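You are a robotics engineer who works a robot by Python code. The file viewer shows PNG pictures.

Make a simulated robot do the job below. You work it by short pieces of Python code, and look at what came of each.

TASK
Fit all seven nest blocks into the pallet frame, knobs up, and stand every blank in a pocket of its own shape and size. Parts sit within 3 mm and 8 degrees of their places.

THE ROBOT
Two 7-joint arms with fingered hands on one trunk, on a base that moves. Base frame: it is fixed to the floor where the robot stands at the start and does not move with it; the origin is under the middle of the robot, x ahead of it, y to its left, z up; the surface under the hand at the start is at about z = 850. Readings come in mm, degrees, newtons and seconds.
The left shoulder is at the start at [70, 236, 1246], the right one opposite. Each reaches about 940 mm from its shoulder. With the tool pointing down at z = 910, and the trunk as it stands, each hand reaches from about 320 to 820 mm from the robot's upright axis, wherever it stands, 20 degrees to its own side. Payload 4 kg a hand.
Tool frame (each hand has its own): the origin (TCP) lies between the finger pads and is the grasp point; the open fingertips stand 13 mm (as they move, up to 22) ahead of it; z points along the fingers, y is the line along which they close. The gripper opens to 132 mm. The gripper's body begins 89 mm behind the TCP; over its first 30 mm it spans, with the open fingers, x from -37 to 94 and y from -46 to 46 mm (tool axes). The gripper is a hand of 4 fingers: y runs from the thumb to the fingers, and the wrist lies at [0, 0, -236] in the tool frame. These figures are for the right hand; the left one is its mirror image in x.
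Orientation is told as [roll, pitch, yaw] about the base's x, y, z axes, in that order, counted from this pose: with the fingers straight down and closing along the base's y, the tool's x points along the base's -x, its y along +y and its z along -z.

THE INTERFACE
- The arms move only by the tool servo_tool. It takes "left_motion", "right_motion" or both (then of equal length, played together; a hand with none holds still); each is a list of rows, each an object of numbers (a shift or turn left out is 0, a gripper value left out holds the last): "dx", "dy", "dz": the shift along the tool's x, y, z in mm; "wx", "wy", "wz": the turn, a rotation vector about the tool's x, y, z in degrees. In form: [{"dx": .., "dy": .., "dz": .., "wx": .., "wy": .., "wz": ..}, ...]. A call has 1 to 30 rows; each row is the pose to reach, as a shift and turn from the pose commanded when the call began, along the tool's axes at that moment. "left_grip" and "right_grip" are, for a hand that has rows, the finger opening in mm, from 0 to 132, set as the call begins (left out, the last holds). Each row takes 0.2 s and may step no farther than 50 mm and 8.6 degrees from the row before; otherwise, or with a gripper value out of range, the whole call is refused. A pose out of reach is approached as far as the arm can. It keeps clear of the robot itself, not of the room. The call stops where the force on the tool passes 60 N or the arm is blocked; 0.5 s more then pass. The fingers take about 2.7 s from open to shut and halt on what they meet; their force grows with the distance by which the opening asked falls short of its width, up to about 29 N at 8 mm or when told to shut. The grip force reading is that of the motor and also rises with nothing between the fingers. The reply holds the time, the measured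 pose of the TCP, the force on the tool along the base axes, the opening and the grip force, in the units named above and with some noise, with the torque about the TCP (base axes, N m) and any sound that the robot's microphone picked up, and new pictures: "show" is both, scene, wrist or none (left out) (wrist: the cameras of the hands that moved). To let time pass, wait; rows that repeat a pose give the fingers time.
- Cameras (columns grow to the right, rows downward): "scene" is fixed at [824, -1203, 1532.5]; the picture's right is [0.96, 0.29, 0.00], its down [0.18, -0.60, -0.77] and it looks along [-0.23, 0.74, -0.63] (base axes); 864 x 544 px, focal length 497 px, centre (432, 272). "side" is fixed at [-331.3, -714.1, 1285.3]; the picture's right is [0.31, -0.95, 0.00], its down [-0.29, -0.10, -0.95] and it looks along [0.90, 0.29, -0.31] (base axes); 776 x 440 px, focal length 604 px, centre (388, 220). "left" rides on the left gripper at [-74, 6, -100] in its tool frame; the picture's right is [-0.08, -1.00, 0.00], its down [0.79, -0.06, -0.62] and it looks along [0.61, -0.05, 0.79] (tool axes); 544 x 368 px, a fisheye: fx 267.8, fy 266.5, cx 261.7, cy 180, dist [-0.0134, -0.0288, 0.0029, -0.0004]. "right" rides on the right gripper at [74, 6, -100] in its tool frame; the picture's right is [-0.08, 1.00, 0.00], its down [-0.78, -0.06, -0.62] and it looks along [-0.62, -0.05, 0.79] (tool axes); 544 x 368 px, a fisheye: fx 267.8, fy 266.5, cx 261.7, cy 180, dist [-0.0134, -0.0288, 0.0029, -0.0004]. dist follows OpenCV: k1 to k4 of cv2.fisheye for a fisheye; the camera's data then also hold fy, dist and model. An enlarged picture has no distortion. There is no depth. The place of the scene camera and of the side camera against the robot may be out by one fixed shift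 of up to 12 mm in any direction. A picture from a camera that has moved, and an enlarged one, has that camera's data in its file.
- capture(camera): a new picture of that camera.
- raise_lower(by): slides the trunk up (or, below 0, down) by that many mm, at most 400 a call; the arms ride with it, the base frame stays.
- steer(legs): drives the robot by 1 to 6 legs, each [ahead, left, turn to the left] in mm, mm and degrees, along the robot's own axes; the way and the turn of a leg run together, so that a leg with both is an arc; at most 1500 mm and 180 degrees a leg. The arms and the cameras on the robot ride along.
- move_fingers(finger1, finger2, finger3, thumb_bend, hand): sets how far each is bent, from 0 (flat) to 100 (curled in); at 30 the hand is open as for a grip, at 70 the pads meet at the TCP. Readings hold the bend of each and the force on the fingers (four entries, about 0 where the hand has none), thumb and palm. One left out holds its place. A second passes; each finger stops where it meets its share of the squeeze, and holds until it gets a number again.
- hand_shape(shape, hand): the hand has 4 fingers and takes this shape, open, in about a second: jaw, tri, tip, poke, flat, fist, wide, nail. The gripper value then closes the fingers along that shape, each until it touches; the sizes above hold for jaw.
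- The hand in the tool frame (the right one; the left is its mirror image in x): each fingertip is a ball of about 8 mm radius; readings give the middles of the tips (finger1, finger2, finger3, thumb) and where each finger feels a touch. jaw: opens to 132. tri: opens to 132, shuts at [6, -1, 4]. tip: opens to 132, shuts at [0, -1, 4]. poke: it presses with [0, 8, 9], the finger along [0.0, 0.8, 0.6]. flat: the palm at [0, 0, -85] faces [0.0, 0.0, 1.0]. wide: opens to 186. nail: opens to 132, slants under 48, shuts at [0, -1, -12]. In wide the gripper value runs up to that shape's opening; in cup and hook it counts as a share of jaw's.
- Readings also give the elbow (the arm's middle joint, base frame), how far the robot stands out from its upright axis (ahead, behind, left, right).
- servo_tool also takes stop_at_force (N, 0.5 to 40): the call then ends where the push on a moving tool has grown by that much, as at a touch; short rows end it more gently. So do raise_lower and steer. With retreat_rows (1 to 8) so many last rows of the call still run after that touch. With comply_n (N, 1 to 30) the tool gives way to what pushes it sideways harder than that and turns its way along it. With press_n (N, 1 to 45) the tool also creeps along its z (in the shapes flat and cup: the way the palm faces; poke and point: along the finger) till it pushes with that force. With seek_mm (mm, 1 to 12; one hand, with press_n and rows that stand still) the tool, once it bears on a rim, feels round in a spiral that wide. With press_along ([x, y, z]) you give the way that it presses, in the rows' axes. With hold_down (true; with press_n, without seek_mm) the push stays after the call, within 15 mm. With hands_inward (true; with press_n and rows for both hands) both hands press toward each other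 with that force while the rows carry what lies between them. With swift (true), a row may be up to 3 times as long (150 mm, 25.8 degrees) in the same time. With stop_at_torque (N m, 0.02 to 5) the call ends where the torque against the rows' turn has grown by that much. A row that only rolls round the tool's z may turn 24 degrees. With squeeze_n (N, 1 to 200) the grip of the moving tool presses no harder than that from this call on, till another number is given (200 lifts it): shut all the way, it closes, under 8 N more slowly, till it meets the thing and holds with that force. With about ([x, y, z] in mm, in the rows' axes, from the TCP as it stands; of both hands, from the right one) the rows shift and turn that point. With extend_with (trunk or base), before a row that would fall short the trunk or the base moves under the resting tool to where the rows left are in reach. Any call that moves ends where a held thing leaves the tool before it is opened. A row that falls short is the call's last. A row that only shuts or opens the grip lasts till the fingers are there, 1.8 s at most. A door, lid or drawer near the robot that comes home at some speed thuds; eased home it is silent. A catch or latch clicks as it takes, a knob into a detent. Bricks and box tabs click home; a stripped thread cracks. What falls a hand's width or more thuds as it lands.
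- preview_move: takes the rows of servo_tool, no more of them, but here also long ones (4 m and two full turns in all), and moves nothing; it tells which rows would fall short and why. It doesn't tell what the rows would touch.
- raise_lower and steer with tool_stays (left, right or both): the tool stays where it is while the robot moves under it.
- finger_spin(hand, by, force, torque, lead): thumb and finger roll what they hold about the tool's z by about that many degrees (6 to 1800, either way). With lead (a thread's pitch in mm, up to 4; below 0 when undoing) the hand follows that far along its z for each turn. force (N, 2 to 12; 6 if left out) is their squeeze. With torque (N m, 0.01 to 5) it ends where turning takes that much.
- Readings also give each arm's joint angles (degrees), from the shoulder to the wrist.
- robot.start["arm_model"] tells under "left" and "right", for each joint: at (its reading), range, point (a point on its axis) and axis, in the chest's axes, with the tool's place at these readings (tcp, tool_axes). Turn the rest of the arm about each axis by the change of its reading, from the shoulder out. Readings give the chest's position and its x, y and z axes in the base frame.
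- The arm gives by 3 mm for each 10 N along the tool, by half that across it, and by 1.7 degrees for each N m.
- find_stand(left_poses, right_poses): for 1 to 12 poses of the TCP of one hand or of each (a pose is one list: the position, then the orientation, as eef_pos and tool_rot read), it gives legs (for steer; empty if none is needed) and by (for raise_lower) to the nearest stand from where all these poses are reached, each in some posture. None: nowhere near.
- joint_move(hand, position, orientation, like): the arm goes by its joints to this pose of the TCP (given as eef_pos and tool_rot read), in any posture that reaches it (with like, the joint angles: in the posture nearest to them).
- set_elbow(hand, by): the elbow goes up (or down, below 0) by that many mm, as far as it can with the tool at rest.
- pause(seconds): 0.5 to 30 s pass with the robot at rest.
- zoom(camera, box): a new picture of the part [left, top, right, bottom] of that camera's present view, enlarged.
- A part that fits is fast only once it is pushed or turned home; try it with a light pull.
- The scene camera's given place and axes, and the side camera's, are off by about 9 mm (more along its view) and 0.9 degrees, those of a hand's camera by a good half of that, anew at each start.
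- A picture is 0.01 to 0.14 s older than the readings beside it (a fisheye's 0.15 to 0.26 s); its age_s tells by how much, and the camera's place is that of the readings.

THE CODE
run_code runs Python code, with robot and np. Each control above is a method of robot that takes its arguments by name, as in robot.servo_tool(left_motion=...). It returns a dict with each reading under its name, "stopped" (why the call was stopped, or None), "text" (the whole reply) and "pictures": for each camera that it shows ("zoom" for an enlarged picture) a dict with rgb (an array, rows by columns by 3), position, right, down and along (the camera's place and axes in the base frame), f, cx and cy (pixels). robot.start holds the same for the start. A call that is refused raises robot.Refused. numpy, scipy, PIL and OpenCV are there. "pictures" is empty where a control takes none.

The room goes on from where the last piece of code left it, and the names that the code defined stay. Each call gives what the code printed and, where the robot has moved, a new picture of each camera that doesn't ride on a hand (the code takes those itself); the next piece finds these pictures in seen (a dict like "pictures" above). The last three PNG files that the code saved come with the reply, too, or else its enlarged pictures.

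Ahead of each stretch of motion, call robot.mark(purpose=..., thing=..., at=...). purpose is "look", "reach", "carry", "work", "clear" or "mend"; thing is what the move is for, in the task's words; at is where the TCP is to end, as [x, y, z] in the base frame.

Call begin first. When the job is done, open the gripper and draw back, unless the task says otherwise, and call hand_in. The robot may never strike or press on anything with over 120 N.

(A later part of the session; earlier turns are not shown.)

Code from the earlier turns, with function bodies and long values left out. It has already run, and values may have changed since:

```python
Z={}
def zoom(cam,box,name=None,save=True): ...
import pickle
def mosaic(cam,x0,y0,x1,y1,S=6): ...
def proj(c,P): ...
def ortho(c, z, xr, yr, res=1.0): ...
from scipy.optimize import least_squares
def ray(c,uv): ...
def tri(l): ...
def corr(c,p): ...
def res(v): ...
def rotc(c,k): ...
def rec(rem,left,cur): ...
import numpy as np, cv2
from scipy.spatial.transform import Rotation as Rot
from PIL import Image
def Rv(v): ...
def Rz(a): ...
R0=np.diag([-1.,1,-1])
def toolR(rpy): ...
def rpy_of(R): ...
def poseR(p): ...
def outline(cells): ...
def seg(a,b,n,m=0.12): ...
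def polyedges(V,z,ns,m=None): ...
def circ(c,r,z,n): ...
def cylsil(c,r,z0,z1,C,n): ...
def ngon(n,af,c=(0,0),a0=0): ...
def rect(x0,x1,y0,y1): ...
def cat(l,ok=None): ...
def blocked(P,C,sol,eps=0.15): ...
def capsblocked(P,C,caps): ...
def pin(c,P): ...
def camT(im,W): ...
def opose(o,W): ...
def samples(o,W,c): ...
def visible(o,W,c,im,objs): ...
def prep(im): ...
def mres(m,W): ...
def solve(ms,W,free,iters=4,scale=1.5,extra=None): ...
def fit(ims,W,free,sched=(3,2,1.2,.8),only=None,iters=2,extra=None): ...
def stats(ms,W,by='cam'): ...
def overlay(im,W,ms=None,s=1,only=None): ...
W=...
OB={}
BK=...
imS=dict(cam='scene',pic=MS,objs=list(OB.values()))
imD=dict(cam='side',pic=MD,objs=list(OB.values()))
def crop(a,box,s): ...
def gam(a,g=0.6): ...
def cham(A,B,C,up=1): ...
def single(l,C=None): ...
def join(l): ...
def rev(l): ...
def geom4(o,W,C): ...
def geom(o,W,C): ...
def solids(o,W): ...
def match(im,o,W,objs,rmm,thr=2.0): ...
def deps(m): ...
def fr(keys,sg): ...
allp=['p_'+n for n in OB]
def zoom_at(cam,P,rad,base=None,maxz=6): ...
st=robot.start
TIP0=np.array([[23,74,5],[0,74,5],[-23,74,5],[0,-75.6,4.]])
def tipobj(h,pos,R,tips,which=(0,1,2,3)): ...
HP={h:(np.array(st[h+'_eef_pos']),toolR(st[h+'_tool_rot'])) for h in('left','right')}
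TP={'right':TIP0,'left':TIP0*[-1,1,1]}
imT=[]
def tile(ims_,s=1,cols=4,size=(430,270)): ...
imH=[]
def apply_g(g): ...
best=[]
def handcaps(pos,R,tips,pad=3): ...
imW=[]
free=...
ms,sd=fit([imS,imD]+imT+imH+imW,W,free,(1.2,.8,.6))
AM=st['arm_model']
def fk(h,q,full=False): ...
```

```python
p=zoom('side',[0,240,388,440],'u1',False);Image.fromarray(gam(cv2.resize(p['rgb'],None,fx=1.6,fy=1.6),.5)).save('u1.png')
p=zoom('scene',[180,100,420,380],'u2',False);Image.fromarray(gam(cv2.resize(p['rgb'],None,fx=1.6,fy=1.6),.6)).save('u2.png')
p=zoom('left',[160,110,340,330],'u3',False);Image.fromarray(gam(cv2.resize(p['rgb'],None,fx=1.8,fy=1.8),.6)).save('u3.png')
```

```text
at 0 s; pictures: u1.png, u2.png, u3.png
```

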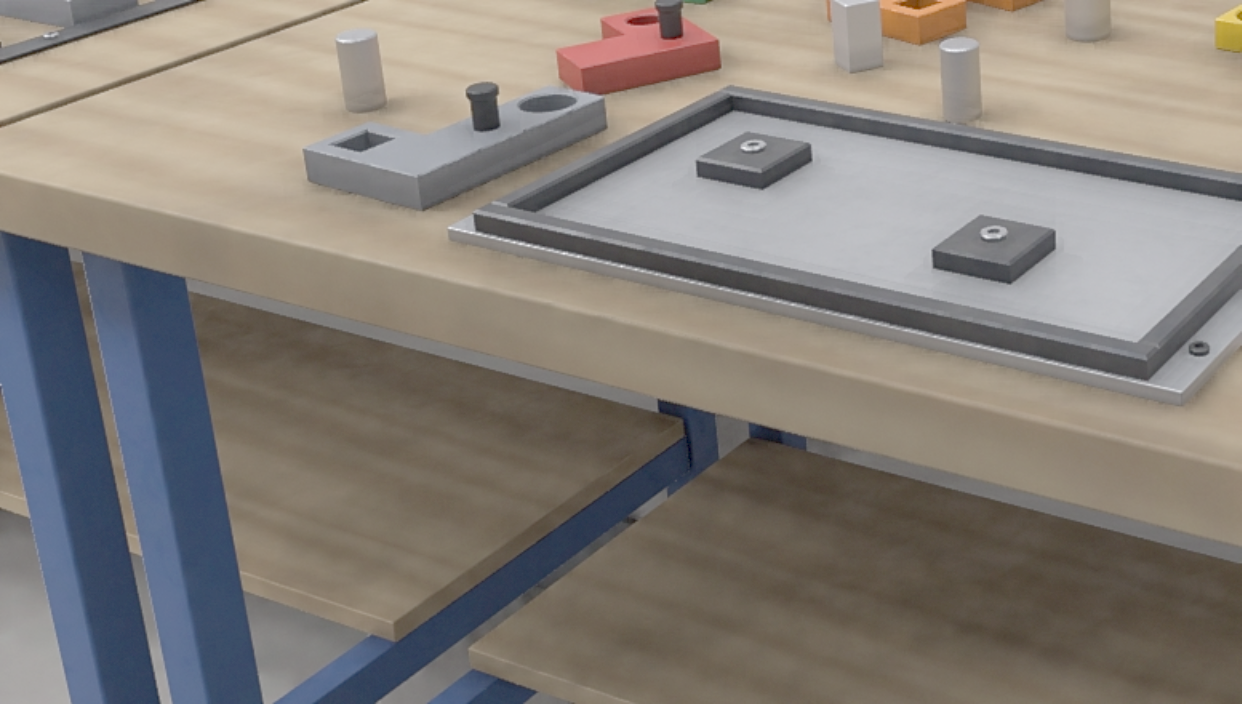

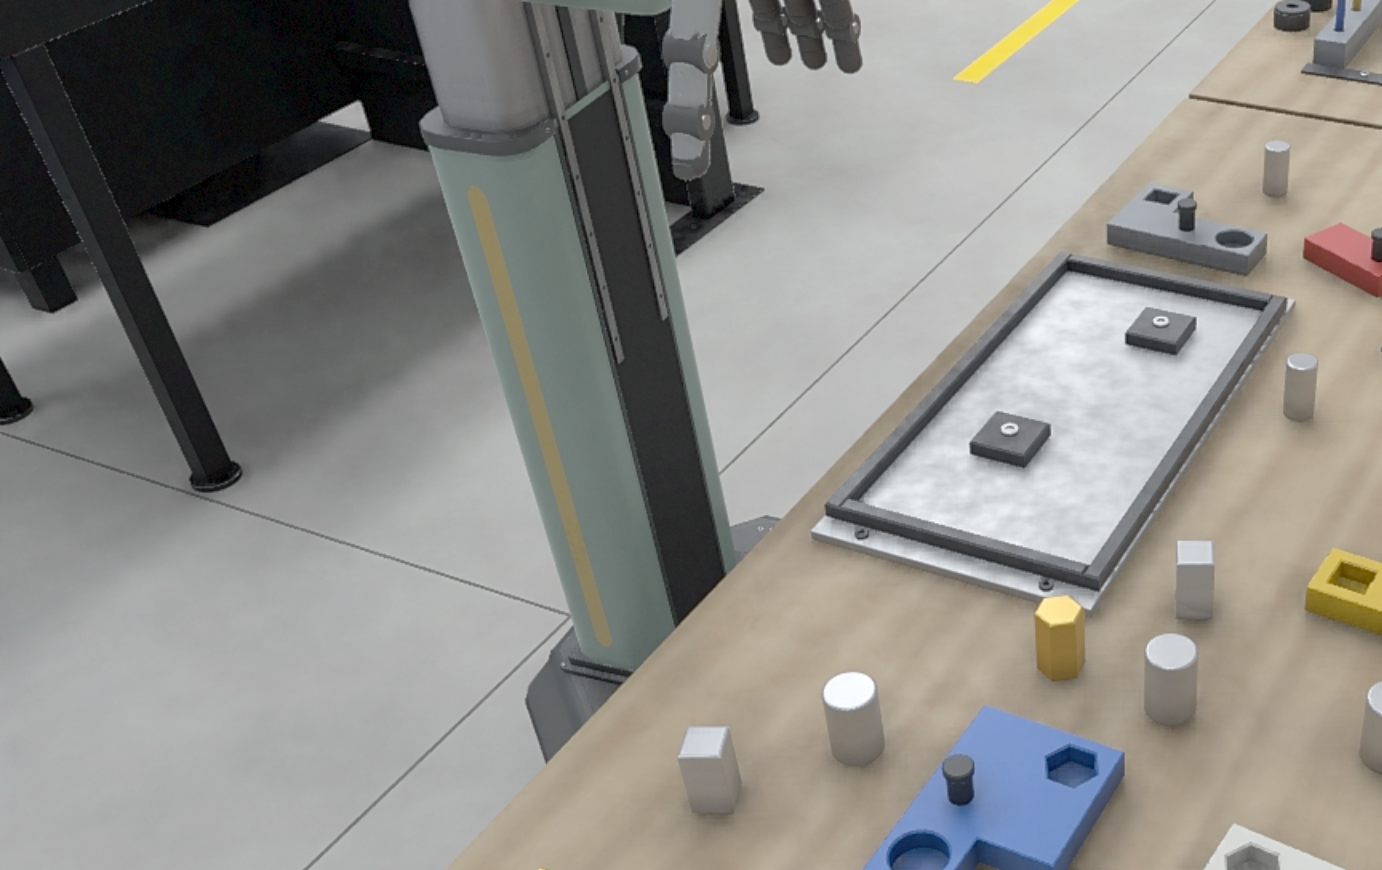

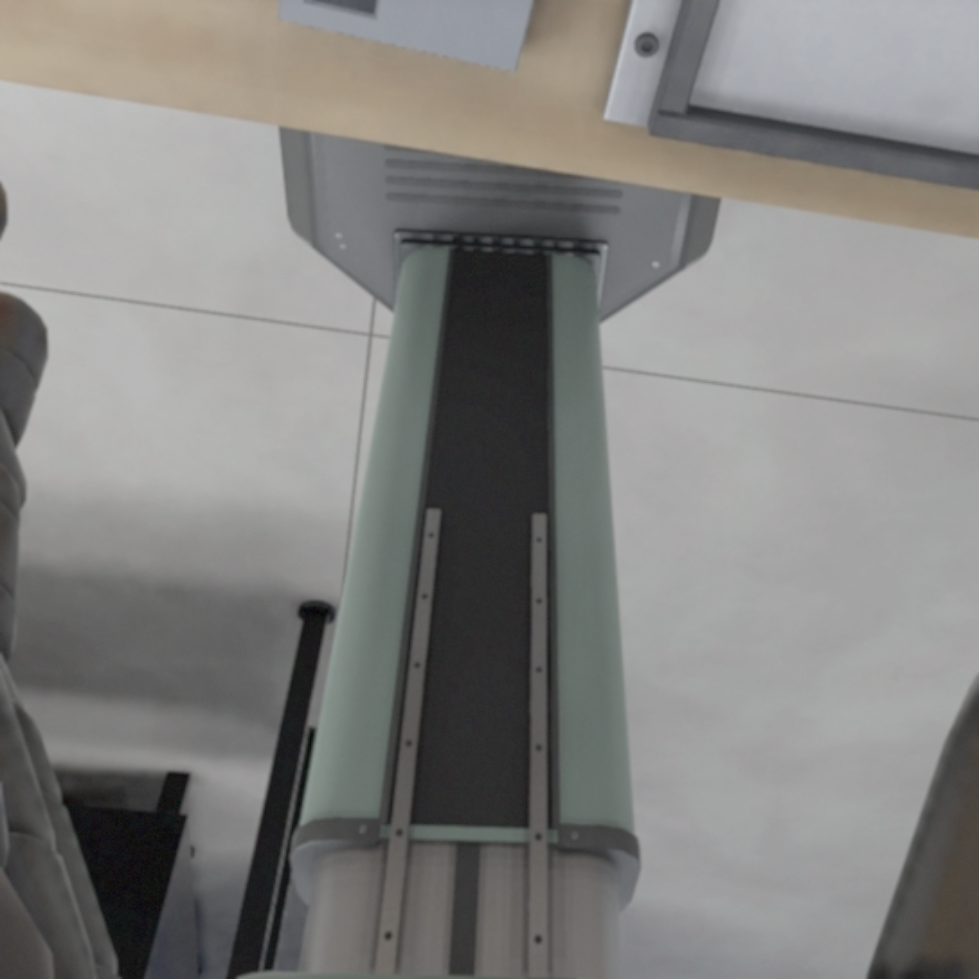

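```python
TH=-6.49;RT=Rz(TH)
def wray(name,cam,uv):
    c=camT(dict(pic=Z[name],cam=cam),W);d=c[1]@np.array([(uv[0]-c[3])/c[2],(uv[1]-c[4])/c[2],1]);return c[0],d/np.linalg.norm(d)
def hit(name,cam,uv,ax,val):
    C,d=wray(name,cam,uv);C=C@RT;d=d@RT;return C+d*(val-C[ax])/d[ax]
print('seam',hit('u1','side',(0,126/1.6),2,849.3),hit('u1','side',(360/1.6,2/1.6),2,849.3))
print('edge',hit('u2','scene',(450/1.6,868/1.6),2,849.3),hit('u2','scene',(1190/1.6,97/1.6),2,849.3))
print('right seam',hit('s4','scene',(0,288),2,849.3))
for v in(280,310,340):print('shelf',v,hit('u1','side',(472/1.6,648/1.6),1,v),hit('u1','side',(752/1.6,437/1.6),1,v),'leg',hit('u1','side',(165/1.6,470/1.6),1,v))
for z in(50,150,250):print('nose',z,hit('r1','right',(160,153),2,z),hit('r1','right',(255,146),2,z),hit('r1','right',(100,70),2,z),hit('r1','right',(357,32),2,z))
for z in(200,250,300):print('top',z,hit('u3','left',(310/1.8,235/1.8),2,z),hit('u3','left',(690/1.8,262/1.8),2,z),hit('u3','left',(397/1.8,232/1.8),2,z),hit('u2','scene',(765/1.6,517/1.6),2,z))
```

```text
seam [449.66 385.27 849.3 ] [720.66 385.06 849.3 ]
edge [ 405.87 -743.71  849.3 ] [408.53 386.76 849.3 ]
right seam [ 463.92 -813.98  849.3 ]
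shelf 280 [646.94 280.   376.8 ] [979.69 280.   377.29] leg [440.6  280.   642.85]
shelf 310 [672.73 310.   350.66] [1015.14  310.    351.17] leg [460.38 310.   624.44]
shelf 340 [698.51 340.   324.52] [1050.59  340.    325.04] leg [480.17 340.   606.04]
nose 50 [268.86 -51.96  50.  ] [242.6  211.85  50.  ] [ 121.59 -250.95   50.  ] [ 33.19 361.97  50.  ]
nose 150 [277.65 -82.37 150.  ] [253.53 159.87 150.  ] [ 142.42 -265.09  150.  ] [ 61.24 297.72 150.  ]
nose 250 [ 286.43 -112.78  250.  ] [264.46 107.89 250.  ] [ 163.24 -279.24  250.  ] [ 89.29 233.46 250.  ]
top 200 [-133.14  222.09  200.  ] [ -86.06 -251.89  200.  ] [-108.63  116.71  200.  ] [-156.53  256.23  200.  ]
top 250 [-95.99 214.77 250.  ] [ -51.19 -236.2   250.  ] [-72.67 114.51 250.  ] [-114.26  204.94  250.  ]
top 300 [-58.83 207.45 300.  ] [ -16.32 -220.51  300.  ] [-36.7 112.3 300. ] [-72.   153.64 300.  ]
at 0 s; pictures: none, as the robot has not moved
```

```python
S=dict(robot.start)
def pose(h,s=None):
    s=s or S;return np.array(s[h+'_eef_pos'],float),toolR(s[h+'_tool_rot'])
def yawR(a): return Rz(a)@R0
def torows(p0,Rc,L):
    rows=[];prev=np.zeros(3)
    for p,R in L:
        d=Rc.T@(np.array(p,float)-p0);w=Rot.from_matrix(Rc.T@R).as_rotvec(degrees=True);n=np.linalg.norm(w)
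        if n>1e-6:
            w2=w*(n-360)/n
            if np.linalg.norm(w2-prev)<np.linalg.norm(w-prev):w=w2
        prev=w;rows.append(dict(zip(('dx','dy','dz','wx','wy','wz'),map(float,np.r_[d,w]))))
    return rows
def cellxy(i,j):
    p=W['p_frame'];return p[:2]+Rz(p[5])[:2,:2]@np.array([(i-1.5)*46,(j-3.5)*46])
def virt(stand,xy,z,yaw):
    u,v,hd=stand;b=RT@np.array([u,v,0]);q=Rz(-(TH+hd))@(np.r_[xy,z]-b);return q,yawR(yaw-TH-hd)
p0,Rc=pose('left')
stand=(170,-285,0)
r=robot.preview_move(left_motion=torows(p0,Rc,[virt(stand,W['p_green'][:2],960,0),virt(stand,W['p_green'][:2],889,0),virt(stand,cellxy(0,0),960,0),virt(stand,cellxy(0,0),895,0)]))
print(r)
```

```text
{'stopped': None, 'text': 'every row is in reach\nleft fingertips at the last pose, as now bent (base frame): [[317.0, -3.0, 891.0], [294.0, -6.0, 891.0], [271.0, -8.0, 891.0], [310.0, -155.0, 892.0]]', 'every row is in reach': '', 'left fingertips at the last pose, as now bent (base frame)': [[317.0, -3.0, 891.0], [294.0, -6.0, 891.0], [271.0, -8.0, 891.0], [310.0, -155.0, 892.0]], 'pictures': {}}
at 0 s; pictures: scene, side
```

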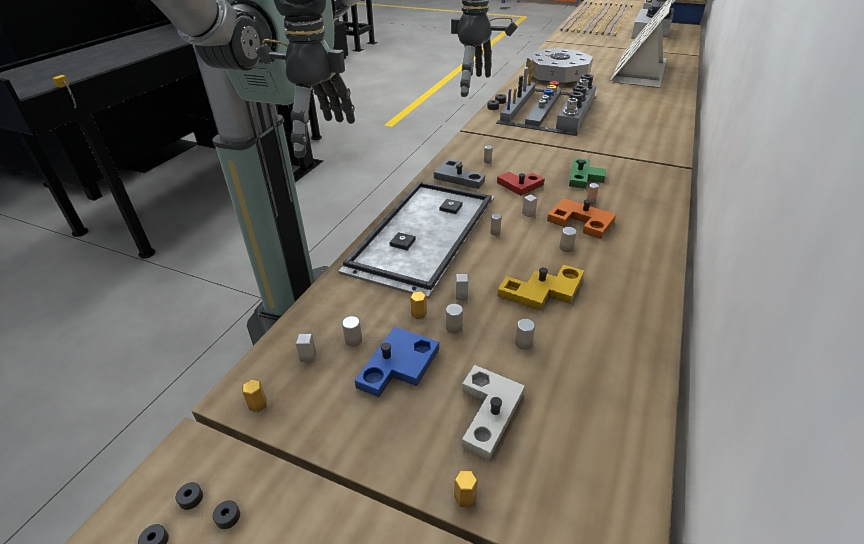

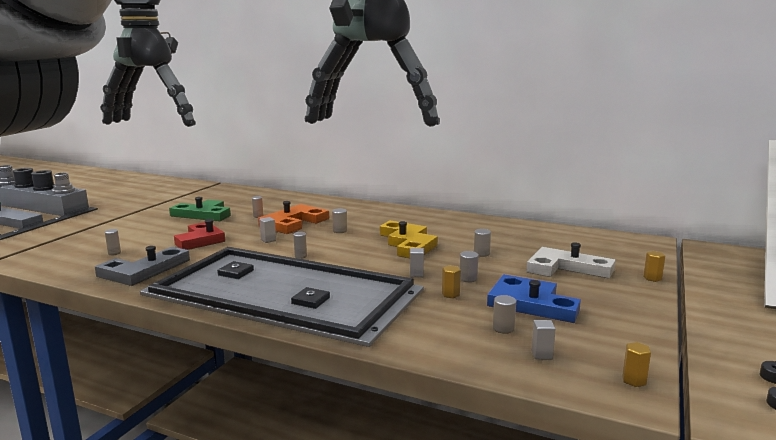

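```python
def prev(h,L):
    p0,Rc=pose(h);r=robot.preview_move(**{h+'_motion':torows(p0,Rc,L)});return r['text']
for sgn in(1,-1):
    print(prev('left',[virt(stand,W['p_green'][:2],960,0)]+[virt(stand,W['p_green'][:2],889,sgn*a) for a in range(0,300,20)]))
    print(prev('right',[virt(stand,W['p_white'][:2],960,0)]+[virt(stand,W['p_white'][:2],889,sgn*a) for a in range(0,300,20)]))
```

```text
every row is in reach
left fingertips at the last pose, as now bent (base frame): [[737.0, 504.0, 886.0], [731.0, 526.0, 886.0], [724.0, 548.0, 886.0], [587.0, 484.0, 887.0]]
right hand would fall short: row 1, 2, 3, 4, 5, 6, 7, 8, 9, 10, 11, 12, 13, 14, 15, 16 (row 1: joint 1, 2 at its end (1 is at the shoulder); short by 55.0 mm and 1.0 degrees; another posture of the arm reaches the last pose; with extend_with the robot looks for a place from which the rows are in reach)
right fingertips at the last pose, as now bent (base frame): [[751.0, -309.0, 886.0], [757.0, -331.0, 886.0], [764.0, -353.0, 886.0], [614.0, -373.0, 887.0]]
left hand would fall short: row 3, 4, 5, 6, 7, 8, 9, 10, 11, 12, 13 (row 3: joint 3, 7 at its end (1 is at the shoulder); short by 2.0 mm and 4.0 degrees; another posture of the arm reaches the last pose; with extend_with the robot looks for a place from which the rows are in reach)
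left fingertips at the last pose, as now bent (base frame): [[587.0, 533.0, 886.0], [586.0, 510.0, 886.0], [584.0, 487.0, 886.0], [735.0, 501.0, 887.0]]
right hand would fall short: row 1, 2, 3, 4, 5, 6, 7, 8, 9, 10, 11, 12, 13, 14, 15, 16 (row 1: joint 1, 2 at its end (1 is at the shoulder); short by 55.0 mm and 1.0 degrees; another posture of the arm reaches the last pose; with extend_with the robot looks for a place from which the rows are in reach)
right fingertips at the last pose, as now bent (base frame): [[611.0, -370.0, 886.0], [612.0, -347.0, 886.0], [614.0, -324.0, 886.0], [761.0, -356.0, 887.0]]
at 0 s; pictures: scene, side
```

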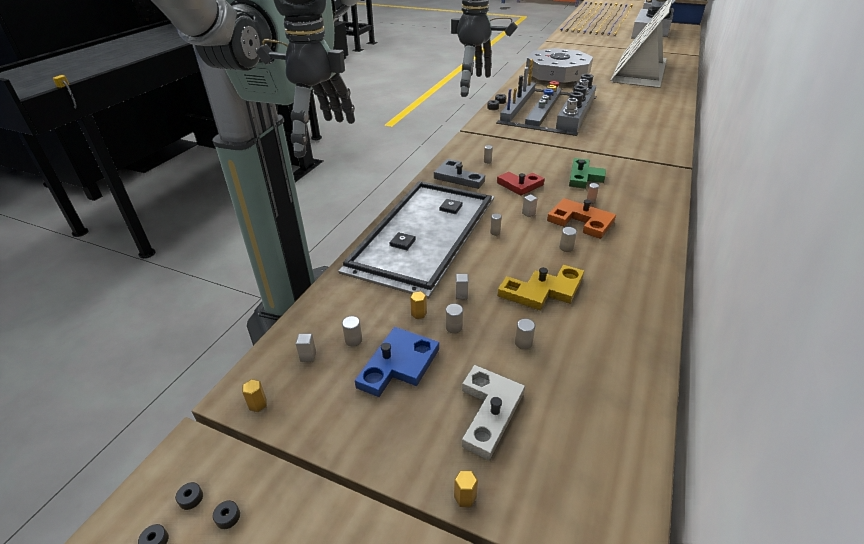

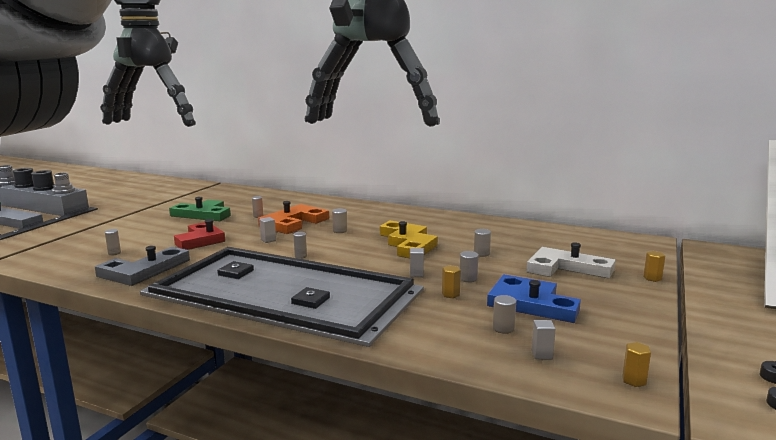

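```python
RG=np.array(AM['left']['range']);MID=RG.mean(1);HW=(RG[:,1]-RG[:,0])/2
def ik(h,p,R,q0,wm=1.0,free7=False):
    def f(q):
        a,B=fk(h,q);e=Rot.from_matrix(B@R.T).as_rotvec(degrees=True) if not free7 else np.degrees(np.cross(R[:,2],B[:,2]))
        m=((q-MID)/HW)
        return np.r_[(a-p),e*3,wm*(m[:6]**3)*.5,(q[6]*.01 if free7 else 0)]
    lo=RG[:,0].copy();hi=RG[:,1].copy();lo[6]=-500;hi[6]=500
    s=least_squares(f,np.clip(q0,lo+.1,hi-.1),bounds=(lo,hi));return s.x,np.linalg.norm(s.fun[:6])
CH=np.array([5,1.7,1244.8])
picks={n:W['p_'+n][:2] for n in OB if n!='frame'}
for stand in[(170,-285,0)]:
  for h,l in(('left',['gray','red','green','orange','c1','c2','c3','c4','q1',(3,1),(3,7),(0,6),(0,2),(0,5),(2,2)]),('right',['yellow','blue','white','c5','c6','c7','q2','q3','h1','h2','h3',(1,4),(0,6),(0,1),(1,7),(3,3),(1,0)])):
    for n in l:
        xy=picks[n] if isinstance(n,str) else cellxy(*n)
        o=[]
        for z in(889,965):
            p,R=virt(stand,xy,z,0);q,e=ik(h,p-CH,R,np.array([70,50,-70 if h=='left' else 70,70,-50,20,0.]) if h=='left' else np.array([70,50,-70,70,-50,20,0.]))
            o.append((np.round(q),round(e,1)))
        print(h,n,np.round(p[:2]),*o)
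```

```text
left gray [357. 353.] (array([ 106.,   75., -117.,  132.,  -79.,   -5., -118.]), np.float64(0.0)) (array([ 129.,   75., -127.,  136.,  -84.,    8., -115.]), np.float64(0.0))
left red [530. 365.] (array([ 106.,   53., -122.,   96.,  -70.,    8., -132.]), np.float64(0.0)) (array([ 120.,   51., -129.,   99.,  -73.,   16., -130.]), np.float64(0.0))
left green [660. 505.] (array([  95.,   29., -139.,   30.,  -66.,   42., -165.]), np.float64(0.0)) (array([ 104.,   29., -145.,   35.,  -70.,   46., -166.]), np.float64(0.0))
left orange [713. 294.] (array([  95.,   11., -137.,   34.,  -65.,   41., -144.]), np.float64(0.0)) (array([ 104.,   12., -142.,   39.,  -68.,   46., -143.]), np.float64(0.0))
left c1 [394. 492.] (array([  91.,   85.,  -99.,  110.,  -83.,   -3., -149.]), np.float64(0.0)) (array([ -13.,  122.,   -7.,  116.,  -57.,   18., -140.]), np.float64(0.0))
left c2 [715. 377.] (array([  92.,   13., -147.,   22.,  -62.,   51., -152.]), np.float64(0.9)) (array([ 100.,   13., -147.,   25.,  -70.,   53., -157.]), np.float64(2.2))
left c3 [530. 144.] (array([ 105.,   25., -121.,   99.,  -64.,   10., -101.]), np.float64(0.0)) (array([ 117.,   25., -123.,  102.,  -65.,   20.,  -99.]), np.float64(0.0))
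left c4 [698. 148.] (array([  96.,    2., -131.,   40.,  -66.,   35., -130.]), np.float64(0.0)) (array([ 106.,    2., -135.,   46.,  -67.,   42., -128.]), np.float64(0.0))
left q1 [582. 256.] (array([ 104.,   35., -122.,   88.,  -67.,   13., -121.]), np.float64(0.0)) (array([ 116.,   34., -127.,   91.,  -68.,   21., -119.]), np.float64(0.0))
left (3, 1) [441. -35.] (array([ 106.,    1., -116.,  101.,  -62.,   11.,  -75.]), np.float64(0.0)) (array([ 117.,    2., -115.,  105.,  -61.,   21.,  -72.]), np.float64(0.0))
left (3, 7) [441. 241.] (array([ 108.,   47., -122.,  120.,  -68.,    1., -103.]), np.float64(0.0)) (array([ 122.,   46., -124.,  124.,  -70.,   12., -100.]), np.float64(0.0))
left (0, 6) [303. 195.] (array([  89.,   47., -101.,  144.,  -84.,   -8.,  -77.]), np.float64(5.5)) (array([104.,  47., -98., 144., -84.,  13., -76.]), np.float64(19.6))
left (0, 2) [303.  11.] (array([ 108.,    4., -115.,  130.,  -61.,   -0.,  -52.]), np.float64(0.0)) (array([ 120.,    7., -109.,  134.,  -59.,   12.,  -49.]), np.float64(0.0))
left (0, 5) [303. 149.] (array([ 109.,   30., -122.,  144.,  -64.,   -7.,  -66.]), np.float64(0.0)) (array([102.,  36., -95., 144., -84.,  11., -66.]), np.float64(12.2))
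left (2, 2) [395.  11.] (array([ 107.,    8., -117.,  116.,  -61.,    6.,  -69.]), np.float64(0.0)) (array([ 119.,   10., -114.,  119.,  -60.,   16.,  -66.]), np.float64(0.0))
right yellow [678. -11.] (array([  97.,  -14., -139.,   36.,  -60.,   44.,   53.]), np.float64(0.0)) (array([ 106.,  -13., -140.,   42.,  -61.,   49.,   54.]), np.float64(0.0))
right blue [ 482. -319.] (array([ 107.,   55., -122.,  110.,  -70.,    4.,   46.]), np.float64(0.0)) (array([ 122.,   54., -127.,  113.,  -73.,   13.,   48.]), np.float64(0.0))
right white [ 689. -353.] (array([  96.,   23., -128.,   41.,  -69.,   31.,   16.]), np.float64(0.0)) (array([ 106.,   22., -135.,   46.,  -71.,   38.,   17.]), np.float64(0.0))
right c5 [ 397. -292.] (array([ 108.,   61., -122.,  128.,  -72.,   -2.,   58.]), np.float64(0.0)) (array([ 125.,   60., -126.,  132.,  -75.,    9.,   61.]), np.float64(0.0))
right c6 [ 687. -177.] (array([  97.,    9., -126.,   48.,  -68.,   28.,   36.]), np.float64(0.0)) (array([ 107.,    9., -131.,   53.,  -68.,   37.,   38.]), np.float64(0.0))
right c7 [ 556. -189.] (array([ 105.,   30., -121.,   94.,  -65.,   11.,   56.]), np.float64(0.0)) (array([ 116.,   30., -125.,   97.,  -66.,   20.,   58.]), np.float64(0.0))
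right q2 [ 343. -359.] (array([-35., 120.,  10., 135., -53.,  -1.,  50.]), np.float64(0.0)) (array([-17., 122.,   6., 139., -58.,  11.,  52.]), np.float64(0.0))
right q3 [536. -98.] (array([ 105.,   19., -120.,   95.,  -64.,   12.,   68.]), np.float64(0.0)) (array([ 116.,   19., -122.,   98.,  -64.,   21.,   71.]), np.float64(0.0))
right h1 [ 327. -477.] (array([ -6., 114., -24., 125., -52.,   4.,  26.]), np.float64(0.0)) (array([  5., 121., -25., 128., -57.,  14.,  27.]), np.float64(0.0))
right h2 [ 691. -489.] (array([  91.,   23., -147.,   20.,  -61.,   51.,    6.]), np.float64(6.8)) (array([  99.,   24., -147.,   23.,  -70.,   51.,   -1.]), np.float64(8.5))
right h3 [ 480. -182.] (array([ 107.,   36., -121.,  112.,  -65.,    5.,   67.]), np.float64(0.0)) (array([ 119.,   36., -123.,  115.,  -67.,   15.,   69.]), np.float64(0.0))
right (1, 4) [349. 103.] (array([ 106.,   -9., -112.,  107.,  -62.,    8.,  109.]), np.float64(0.0)) (array([ 118.,   -7., -108.,  111.,  -60.,   19.,  112.]), np.float64(0.0))
right (0, 6) [303. 195.] (array([  97.,  -23., -103.,   93.,  -74.,    6.,  109.]), np.float64(0.0)) (array([ 119.,  -23., -104.,   98.,  -61.,   23.,  117.]), np.float64(0.0))
right (0, 1) [303. -35.] (array([ 108.,    9., -116.,  134.,  -61.,   -2.,  114.]), np.float64(0.0)) (array([ 120.,   12., -110.,  138.,  -59.,   11.,  117.]), np.float64(0.0))
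right (1, 7) [349. 241.] (array([ 84., -23., -93.,  77., -84.,  -5.,  93.]), np.float64(13.7)) (array([100., -23., -93.,  81., -81.,  10.,  99.]), np.float64(12.5))
right (3, 3) [441.  57.] (array([ 105.,   -1., -116.,   99.,  -62.,   11.,   93.]), np.float64(0.0)) (array([ 117.,    0., -114.,  102.,  -61.,   21.,   96.]), np.float64(0.0))
right (1, 0) [349. -81.] (array([ 108.,   20., -119.,  131.,  -62.,   -1.,  100.]), np.float64(0.0)) (array([ 120.,   22., -115.,  135.,  -62.,   11.,  103.]), np.float64(0.0))
at 0 s; pictures: none, as the robot has not moved
```

```python
def rotb(a,th):
    a=a/np.linalg.norm(a);K=np.array([[0,-a[2],a[1]],[a[2],0,-a[0]],[-a[1],a[0],0]]);th=np.radians(th)[:,None,None]
    return np.eye(3)+np.sin(th)*K+(1-np.cos(th))*(K@K)
def fkb(h,Q):
    m=AM[h];n=len(Q);R=np.tile(np.eye(3),(n,1,1));t=np.zeros((n,3));pts=[];axs=[]
    for k in range(7):
        a=np.array(m['axis'][k]);a=a/np.linalg.norm(a);p=np.array(m['point'][k]);pts.append(R@p+t);axs.append(R@a)
        B=rotb(a,Q[:,k]-m['at'][k]);t=t+np.einsum('nij,nj->ni',R,p-B@p);R=R@B
    return R@np.array(m['tcp'])+t,R@np.array(m['tool_axes']).T,np.stack(pts,1),np.stack(axs,1)
def ikb(h,P,Q0,marg,it=60):
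    Q=Q0.copy();lo=RG[:,0]+marg;hi=RG[:,1]-marg
    for _ in range(it):
        p,R,pts,axs=fkb(h,Q);z=R[:,:,2];e=np.c_[P-p,200*np.cross(z,[0,0,-1.])[:,:2]]
        J=np.concatenate([np.cross(axs,p[:,None]-pts),200*axs[:,:,:2]],2).transpose(0,2,1)[:,:,:6]*np.pi/180
        g=np.einsum('nij,ni->nj',J,e);act=~(((Q[:,:6]<=lo[:6]+1e-6)&(g<0))|((Q[:,:6]>=hi[:6]-1e-6)&(g>0)));J=J*act[:,None]
        d=np.einsum('nij,ni->nj',J,np.linalg.solve(J@J.transpose(0,2,1)+.3*np.eye(5),e[...,None])[...,0])
        d/=np.maximum(1,np.abs(d).max(1)/10)[:,None];Q[:,:6]=np.clip(Q[:,:6]+d,lo[:6],hi[:6])
    return Q,np.linalg.norm(e,axis=1)
TL={'left':['gray','green','orange','c1','c2','c4',(3,1),(2,2),(0,2),(2,7),(2,5)],'right':['yellow','white','h1','h2','q2',(1,4),(0,6),(0,1),(1,7),(3,3),(1,1)]}
stands=[(u,v,hd,dz) for u in(150,170,190,210,230) for v in(-310,-290,-270,-250,-230) for hd in(-5,0,5,10,15) for dz in(-40,0,50,100)]
out={}
for marg in(3,8):
    E=[]
    for h,l in TL.items():
        P=np.array([virt(s_[:3],picks[n] if isinstance(n,str) else cellxy(*n),z,0)[0]-CH-[0,0,s_[3]] for s_ in stands for n in l for z in(889,960)])
        Q,e=ikb(h,P,np.tile([100,25,-115,90,-65,15,0.],(len(P),1)),marg)
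        E.append(e.reshape(len(stands),len(l),2).max(2))
    E=np.hstack(E);out[marg]=E;nm=TL['left']+TL['right']
    for k in np.argsort(E.max(1)+.01*E.sum(1))[:12]:print(marg,stands[k],round(E[k].max(),1),[(nm[j],round(E[k,j])) for j in np.where(E[k]>1)[0]])
```

```text
3 (190, -250, 5, 100) 6.5 [('orange', 2), ('c2', 7), ('c4', 3), ('h2', 4)]
3 (210, -230, 0, 100) 7.7 [('h2', 8), ((0, 1), 5), ((1, 7), 4)]
3 (190, -270, 5, 100) 8.2 [('orange', 2), ('c2', 8), ((1, 7), 3)]
3 (210, -250, 5, 100) 8.9 [((0, 1), 9)]
3 (190, -230, 5, 100) 8.8 [('orange', 2), ('c2', 5), ('c4', 5), ('h2', 9), ((0, 1), 7)]
3 (210, -270, 5, 100) 9.7 [((0, 1), 1), ((1, 7), 10)]
3 (210, -290, 10, 100) 11.0 [('green', 3), ('orange', 4), ('c2', 11), ('q2', 6), ((0, 1), 3)]
3 (170, -250, 5, 50) 12.2 [('orange', 7), ('c2', 12), ('c4', 7), ('h2', 10), ((0, 1), 5)]
3 (210, -270, 10, 100) 12.4 [('orange', 3), ('c2', 9), ('c4', 2), ((0, 1), 12)]
3 (190, -230, 0, 50) 13.4 [('h2', 13), ('q2', 1), ((0, 1), 10)]
3 (210, -310, 10, 100) 13.2 [('green', 7), ('orange', 5), ('c2', 13), ('q2', 12), ((1, 7), 12)]
3 (170, -270, 5, 50) 13.9 [('green', 4), ('orange', 8), ('c2', 14), ('c4', 5), ('h2', 6), ('q2', 1), ((1, 7), 1)]
8 (190, -230, 5, 100) 24.3 [('orange', 4), ('c2', 7), ('c4', 10), ('h2', 11), ((0, 1), 24), ((1, 7), 2)]
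8 (210, -270, 10, 100) 29.5 [('green', 1), ('orange', 6), ('c2', 11), ('c4', 11), ('q2', 16), ((0, 1), 29), ((1, 7), 17), ((1, 1), 10)]
8 (190, -250, 5, 100) 30.0 [('orange', 4), ('c2', 9), ('c4', 5), ('h2', 7), ((0, 1), 17), ((1, 7), 30)]
8 (190, -250, 10, 100) 32.3 [('green', 8), ('orange', 16), ('c2', 20), ('c4', 32), ((0, 1), 29), ((1, 1), 7)]
8 (210, -250, 5, 100) 33.0 [('q2', 2), ((0, 6), 5), ((0, 1), 26), ((1, 7), 33), ((1, 1), 5)]
8 (210, -230, 5, 100) 33.6 [('gray', 2), ('h2', 2), ((0, 1), 34), ((1, 7), 10), ((1, 1), 11)]
8 (190, -270, 15, 100) 34.9 [('green', 22), ('orange', 29), ('c2', 35), ('c4', 33), ((3, 1), 5), ('q2', 11), ((0, 1), 33), ((1, 1), 13)]
8 (190, -230, 0, 100) 36.6 [('gray', 2), ('h2', 20), ('q2', 4), ((0, 6), 5), ((0, 1), 12), ((1, 7), 37)]
8 (190, -270, 10, 100) 37.9 [('green', 11), ('orange', 16), ('c2', 22), ('c4', 38), ('q2', 6), ((0, 1), 21), ((1, 7), 3)]
8 (190, -290, 10, 100) 40.3 [('green', 15), ('orange', 17), ('c2', 24), ('c4', 38), ('q2', 13), ((0, 1), 13), ((1, 7), 40)]
8 (170, -230, 0, 50) 41.0 [('gray', 3), ('c1', 8), ('c2', 2), ('h2', 26), ('q2', 30), ((0, 1), 16), ((1, 7), 41)]
8 (210, -310, 15, 100) 40.4 [('green', 20), ('orange', 19), ('c2', 28), ('c4', 40), ('q2', 35), ((0, 1), 23), ((1, 7), 27), ((1, 1), 5)]
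at 0 s; pictures: none, as the robot has not moved
```

```python
TL={'left':['gray','green','orange','c1','c2','c4',(3,1),(2,2),(0,2),(2,7),(0,5),(3,7)],'right':['yellow','white','h1','h2','q2',(1,4),(0,6),(0,1),(1,7),(3,3),(1,0)]}
for h,l in TL.items():
    stands=[(u,v,hd,dz) for u in(100,130,160,190,220) for v in((-280,-240,-200,-160,-120) if h=='left' else (-380,-340,-300,-260,-220)) for hd in((-30,-20,-10,0) if h=='left' else (0,10,20,30)) for dz in(0,60,120)]
    marg=np.array([12,12,15,12,12,12,0]);
    P=np.array([virt(s_[:3],picks[n] if isinstance(n,str) else cellxy(*n),z,0)[0]-CH-[0,0,s_[3]] for s_ in stands for n in l for z in(889,960)])
    Q,e=ikb(h,P,np.tile([100,25,-115,90,-65,15,0.],(len(P),1)),marg)
    E=e.reshape(len(stands),len(l),2).max(2)
    for dz in(0,60,120):
        ks=[k for k in np.argsort(E.max(1)+.01*E.sum(1)) if stands[k][3]==dz][:5]
        for k in ks:print(h,stands[k],round(E[k].max(),1),[(l[j],round(E[k,j])) for j in np.where(E[k]>1)[0]])
```

```text
left (160, -160, 0, 0) 36.9 [('gray', 22), ('orange', 8), ('c1', 37), ('c2', 8), ('c4', 32), ((3, 1), 34), ((0, 2), 3), ((0, 5), 4)]
left (130, -200, 0, 0) 39.1 [('gray', 2), ('green', 11), ('orange', 20), ('c1', 39), ('c2', 22), ('c4', 36), ((0, 5), 4)]
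left (100, -240, 0, 0) 41.1 [('green', 28), ('orange', 37), ('c1', 37), ('c2', 41), ('c4', 36)]
left (100, -280, 0, 0) 44.6 [('gray', 18), ('green', 35), ('orange', 38), ('c1', 44), ('c2', 45), ('c4', 32), ((0, 5), 8)]
left (100, -120, -20, 0) 46.9 [('gray', 47), ('green', 16), ('orange', 6), ('c2', 8), ('c4', 9), ((0, 5), 11)]
left (130, -200, -10, 60) 21.2 [('gray', 18), ('orange', 1), ('c2', 4), ('c4', 5), ((0, 5), 21)]
left (100, -120, -20, 60) 23.1 [('gray', 23), ('c4', 10), ((0, 5), 2)]
left (160, -240, 0, 60) 25.0 [('gray', 7), ('orange', 7), ('c1', 25), ('c2', 12), ('c4', 8), ((0, 5), 24)]
left (130, -120, -10, 60) 26.5 [('gray', 17), ('orange', 5), ('c1', 26), ('c2', 3), ('c4', 18), ((3, 1), 9)]
left (160, -200, 0, 60) 27.7 [('gray', 11), ('orange', 8), ('c1', 15), ('c2', 9), ('c4', 28), ((0, 5), 10)]
left (100, -160, -20, 120) 10.2 [('gray', 5), ('orange', 4), ('c2', 5), ('c4', 10), ((0, 5), 1)]
left (130, -200, -10, 120) 12.1 [('orange', 8), ('c1', 4), ('c2', 10), ('c4', 12), ((0, 5), 4)]
left (190, -200, 0, 120) 13.0 [('gray', 12), ('c4', 13), ((0, 5), 7)]
left (100, -200, -20, 120) 14.7 [('gray', 4), ('orange', 3), ('c2', 7), ('c4', 5), ((0, 5), 15)]
left (130, -240, -10, 120) 16.0 [('green', 2), ('orange', 8), ('c1', 2), ('c2', 13), ('c4', 7), ((0, 5), 16)]
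right (100, -340, 20, 0) 26.0 [('yellow', 5), ('white', 11), ('h2', 22), ('q2', 26), ((0, 1), 11), ((1, 7), 16), ((1, 0), 6)]
right (100, -300, 20, 0) 27.9 [('white', 14), ('h2', 26), ('q2', 15), ((0, 1), 28), ((1, 0), 18)]
right (130, -260, 10, 0) 31.4 [('white', 10), ('h2', 27), ('q2', 6), ((0, 1), 31), ((1, 7), 12), ((1, 0), 19)]
right (100, -260, 10, 0) 39.1 [('yellow', 11), ('white', 18), ('h2', 39), ((0, 1), 15), ((1, 7), 9), ((1, 0), 1)]
right (100, -340, 30, 0) 38.4 [('white', 31), ('h1', 4), ('h2', 38), ('q2', 36), ((0, 1), 38), ((1, 0), 32)]
right (100, -300, 20, 60) 18.1 [('h2', 18), ('q2', 5), ((0, 1), 18), ((1, 0), 8)]
right (100, -340, 20, 60) 24.0 [('yellow', 5), ('h2', 10), ('q2', 16), ((0, 1), 2), ((1, 7), 24)]
right (130, -260, 10, 60) 25.6 [('h2', 26), ((0, 1), 22), ((1, 7), 18), ((1, 0), 9)]
right (100, -340, 30, 60) 28.2 [('h2', 6), ('q2', 26), ((0, 1), 28), ((1, 0), 22)]
right (100, -260, 20, 60) 31.9 [('h2', 27), ((0, 1), 32), ((1, 0), 17)]
right (100, -340, 30, 120) 10.5 [('h2', 2), ('q2', 8), ((0, 1), 10), ((1, 0), 5)]
right (130, -300, 20, 120) 14.6 [('h2', 8), ('q2', 4), ((0, 1), 15), ((1, 0), 7)]
right (100, -380, 30, 120) 18.8 [('q2', 19)]
right (100, -340, 20, 120) 22.3 [('yellow', 12), ('h2', 15), ((1, 7), 22)]
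right (130, -340, 30, 120) 23.2 [('q2', 23), ((0, 1), 23), ((1, 0), 20)]
at 0 s; pictures: none, as the robot has not moved
```

```python
TL={'left':['gray','green','orange','c1','c2','c4',(3,1),(2,2),(0,2),(2,7),(0,5)],'right':['yellow','white','h1','h2','q2',(1,4),(0,6),(0,1),(1,7),(3,3),(1,0)]}
stands=[(u,v,hd,dz) for u in(200,225,250,275) for v in(-290,-265,-240,-215) for hd in(-5,0,5,10) for dz in(130,165,200)]
for marg in(5,9):
    E=[]
    for h,l in TL.items():
        P=np.array([virt(s_[:3],picks[n] if isinstance(n,str) else cellxy(*n),z,0)[0]-CH-[0,0,s_[3]] for s_ in stands for n in l for z in(889,960)])
        e=np.inf
        for q0 in([100,25,-115,90,-65,15,0.],[60,40,-80,90,-65,-15,0.]):
            Q,e1=ikb(h,P,np.tile(q0,(len(P),1)),marg,80);e=np.minimum(e,e1)
        E.append(e.reshape(len(stands),len(l),2).max(2))
    E=np.hstack(E);nm=TL['left']+TL['right']
    for k in np.argsort(E.max(1)+.01*E.sum(1))[:10]:print(marg,stands[k],round(E[k].max(),1),[(nm[j],round(E[k,j])) for j in np.where(E[k]>1)[0]])
```

```text
5 (250, -240, 10, 200) 0.0 []
5 (225, -240, 5, 165) 0.0 []
5 (250, -265, 10, 200) 0.1 []
5 (250, -215, 5, 200) 0.2 []
5 (275, -240, 10, 200) 1.0 []
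5 (275, -215, 5, 200) 1.3 [((0, 1), 1)]
5 (250, -215, 10, 200) 2.3 [((0, 1), 2)]
5 (225, -240, 10, 200) 3.8 [('green', 3), ('c2', 4)]
5 (225, -215, 5, 165) 5.5 [('h2', 6), ((0, 1), 5)]
5 (225, -240, 5, 200) 5.7 [('c2', 5), ('h2', 6)]
9 (225, -240, 10, 200) 6.8 [('green', 5), ('orange', 2), ('c2', 5), ('c4', 7), ((3, 1), 2), ((0, 1), 2)]
9 (250, -240, 10, 200) 11.5 [('c2', 6), ((0, 1), 10), ((1, 7), 12), ((1, 0), 7)]
9 (225, -215, 5, 200) 14.3 [('orange', 4), ('c2', 6), ('h2', 14), ((1, 7), 6)]
9 (200, -240, 5, 165) 16.1 [('orange', 10), ('c2', 13), ('c4', 2), ('h2', 13), ((0, 1), 1), ((1, 7), 16)]
9 (225, -265, 10, 165) 16.7 [('green', 3), ('orange', 8), ('c2', 14), ((0, 6), 6), ((0, 1), 13), ((1, 7), 17), ((1, 0), 10)]
9 (200, -240, 10, 165) 16.9 [('green', 11), ('orange', 10), ('c2', 14), ('c4', 17), ((3, 1), 8), ('h2', 5), ((0, 1), 13), ((1, 0), 4)]
9 (250, -215, 5, 200) 19.6 [('h2', 2), ((0, 6), 1), ((0, 1), 9), ((1, 7), 20), ((1, 0), 2)]
9 (200, -215, 5, 165) 19.7 [('orange', 10), ('c2', 12), ('c4', 7), ('h2', 20), ((0, 1), 9)]
9 (225, -215, 5, 165) 20.3 [('h2', 8), ((0, 1), 20), ((1, 7), 9), ((1, 0), 10)]
9 (200, -240, 10, 200) 21.7 [('green', 18), ('orange', 16), ('c2', 22), ('c4', 20), ((3, 1), 5), ('h2', 12)]
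at 0 s; pictures: none, as the robot has not moved
```

```python
def check(stand,dz,h,seq):
    L=[];bad=[]
    for n in seq:
        xy=picks[n] if isinstance(n,str) else cellxy(*n)
        p,_=virt(stand,xy,0,0)
        if h=='right':p[1]=-p[1]+3
        R=yawR(100)
        L+=[(p+[0,0,960-dz],R),(p+[0,0,887-dz],R),(p+[0,0,960-dz],R)]
    return prev('left',L).split('\n')[0]
seqs={'left':[['gray',(3,1),'red',(3,7),'green',(3,4)],['green',(3,4),'orange',(2,2),'c2',(3,5)],['c1',(2,7),'c3',(0,2),'c4',(0,5)]],
      'right':[['yellow',(1,4),'blue',(0,6)],['white',(0,1),'h2',(1,0)],['h1',(3,3),'h3',(1,7)],['q2',(2,0),'c5',(1,1),'c6',(0,3)]]}
for stand,dz in(((240,-245,8),190),((225,-240,5),165)):
    for h in seqs:
        for sq in seqs[h]:print(stand,h,sq,check(stand,dz,h,sq))
```

```text
(240, -245, 8) left ['gray', (3, 1), 'red', (3, 7), 'green', (3, 4)] every row is in reach
(240, -245, 8) left ['green', (3, 4), 'orange', (2, 2), 'c2', (3, 5)] left hand would fall short: row 14 (row 14: joint 3 at its end (1 is at the shoulder); short by 10.0 mm and 0.0 degrees; another posture of the arm reaches the last pose; with extend_with the robot looks for a place from which the rows are in reach)
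(240, -245, 8) left ['c1', (2, 7), 'c3', (0, 2), 'c4', (0, 5)] every row is in reach
(240, -245, 8) right ['yellow', (1, 4), 'blue', (0, 6)] every row is in reach
(240, -245, 8) right ['white', (0, 1), 'h2', (1, 0)] every row is in reach
(240, -245, 8) right ['h1', (3, 3), 'h3', (1, 7)] every row is in reach
(240, -245, 8) right ['q2', (2, 0), 'c5', (1, 1), 'c6', (0, 3)] every row is in reach
(225, -240, 5) left ['gray', (3, 1), 'red', (3, 7), 'green', (3, 4)] every row is in reach
(225, -240, 5) left ['green', (3, 4), 'orange', (2, 2), 'c2', (3, 5)] every row is in reach
(225, -240, 5) left ['c1', (2, 7), 'c3', (0, 2), 'c4', (0, 5)] every row is in reach
(225, -240, 5) right ['yellow', (1, 4), 'blue', (0, 6)] every row is in reach
(225, -240, 5) right ['white', (0, 1), 'h2', (1, 0)] every row is in reach
(225, -240, 5) right ['h1', (3, 3), 'h3', (1, 7)] every row is in reach
(225, -240, 5) right ['q2', (2, 0), 'c5', (1, 1), 'c6', (0, 3)] every row is in reach
at 0 s; pictures: scene, side
```

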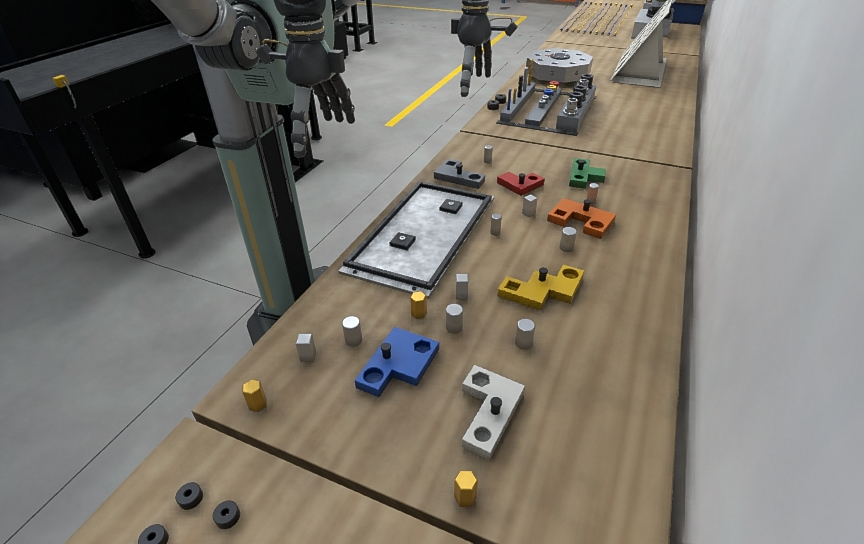

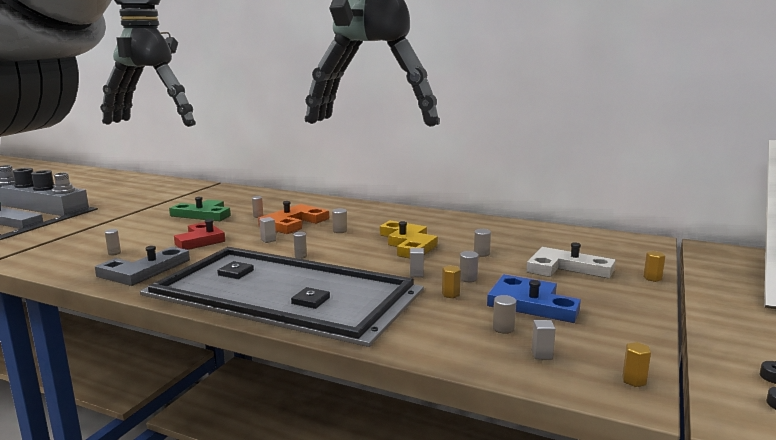

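```python
LOG=[]
def upd(r):
    global S
    S={**S,**{k:v for k,v in r.items() if k!='pictures'}};LOG.append({k:v for k,v in r.items() if k!='pictures'});return r
robot.mark(purpose='reach',thing='blue nest block',at=[579,-673,890])
r=upd(robot.raise_lower(by=160,tool_stays='both'));print(r['text'])
if r['stopped'] is None:
    r=upd(robot.steer(legs=[[203,-262,0]]));print(r['text'])
```

```text
t: 2.8
left_eef_pos: [559.0, -5.1, 1130.0]
left_tool_rot: [0.1, 0.2, 0.1]
left_ft_force: [-0.1, 0.7, 0.1]
left_moment: [-0.03, -0.03, 0.0]
left_grip_width: 131.7
left_grip_force: 0.0
left_shape: jaw
left_bend: [30.0, 30.0, 30.0, 30.0]
left_finger forces: [0.0, 0.1, 0.0, 0.0, 0.1, 0.1]
left_fingertips: [[-22.7, 74.5, 5.0], [0.4, 73.9, 5.3], [22.4, 73.8, 5.6], [0.3, -76.0, 3.9]]
left_joint angles: [109.4, 4.5, -112.9, 80.9, -72.0, 22.3, -103.9]
left_elbow: [403.1, 235.1, 1507.5]
right_eef_pos: [399.7, -469.8, 1172.7]
right_tool_rot: [0.1, 0.0, 0.0]
right_ft_force: [0.1, -0.1, 0.3]
right_moment: [-0.02, 0.01, 0.02]
right_grip_width: 131.7
right_grip_force: 0.1
right_shape: jaw
right_bend: [30.0, 30.0, 30.0, 30.0]
right_finger forces: [0.0, 0.0, 0.1, 0.0, 0.0, 0.0]
right_fingertips: [[22.6, 74.1, 5.0], [-0.1, 74.3, 5.0], [-23.4, 73.7, 4.4], [-0.2, -75.0, 4.1]]
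right_joint angles: [-8.4, 119.7, 1.1, 118.1, -68.1, 21.8, 34.9]
right_elbow: [125.2, -540.0, 1568.0]
trunk travel left (down, up): [-885.0, 55.0]
robot x, y, heading: [-1.6, -3.5, -0.1]
stands out: [660.0, 288.0, 305.0, 622.0]
chest position: [4.8, -2.5, 1402.4]
chest axes: [[1.0, 0.0, -0.0033], [0.0, 1.0, 0.0018], [0.0033, -0.0018, 1.0]]
t: 5.6
left_eef_pos: [763.9, -268.6, 1129.3]
left_tool_rot: [0.1, 0.2, 0.0]
left_ft_force: [0.4, -0.2, -0.7]
left_moment: [-0.03, 0.0, 0.0]
left_grip_width: 131.7
left_grip_force: 0.1
left_shape: jaw
left_bend: [30.0, 30.0, 30.0, 30.0]
left_finger forces: [0.0, 0.0, 0.1, 0.1, 0.0, 0.0]
left_fingertips: [[-22.7, 74.5, 5.0], [0.4, 73.9, 5.3], [22.4, 73.8, 5.6], [0.3, -76.0, 3.9]]
left_joint angles: [109.4, 4.6, -112.9, 81.1, -72.0, 22.3, -103.8]
left_elbow: [604.2, -30.5, 1507.8]
right_eef_pos: [603.3, -734.5, 1174.4]
right_tool_rot: [0.2, 0.2, 0.0]
right_ft_force: [0.5, -0.1, 0.6]
right_moment: [0.0, -0.02, 0.01]
right_grip_width: 131.7
right_grip_force: 0.0
right_shape: jaw
right_bend: [30.0, 30.0, 30.0, 30.0]
right_finger forces: [0.1, 0.1, 0.0, 0.0, 0.0, 0.1]
right_fingertips: [[22.6, 74.1, 5.0], [-0.1, 74.3, 5.0], [-23.4, 73.7, 4.4], [-0.2, -75.0, 4.1]]
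right_joint angles: [-8.3, 119.8, 1.2, 118.2, -68.2, 21.9, 34.9]
right_elbow: [329.5, -801.9, 1570.4]
trunk travel left (down, up): [-883.0, 57.0]
robot x, y, heading: [201.4, -260.9, -0.3]
stands out: [661.0, 288.0, 305.0, 623.0]
chest position: [209.5, -266.5, 1404.7]
chest axes: [[1.0, -0.0013, -0.0039], [0.0013, 1.0, 0.0026], [0.0039, -0.0027, 1.0]]
at 6 s; pictures: scene, side
```

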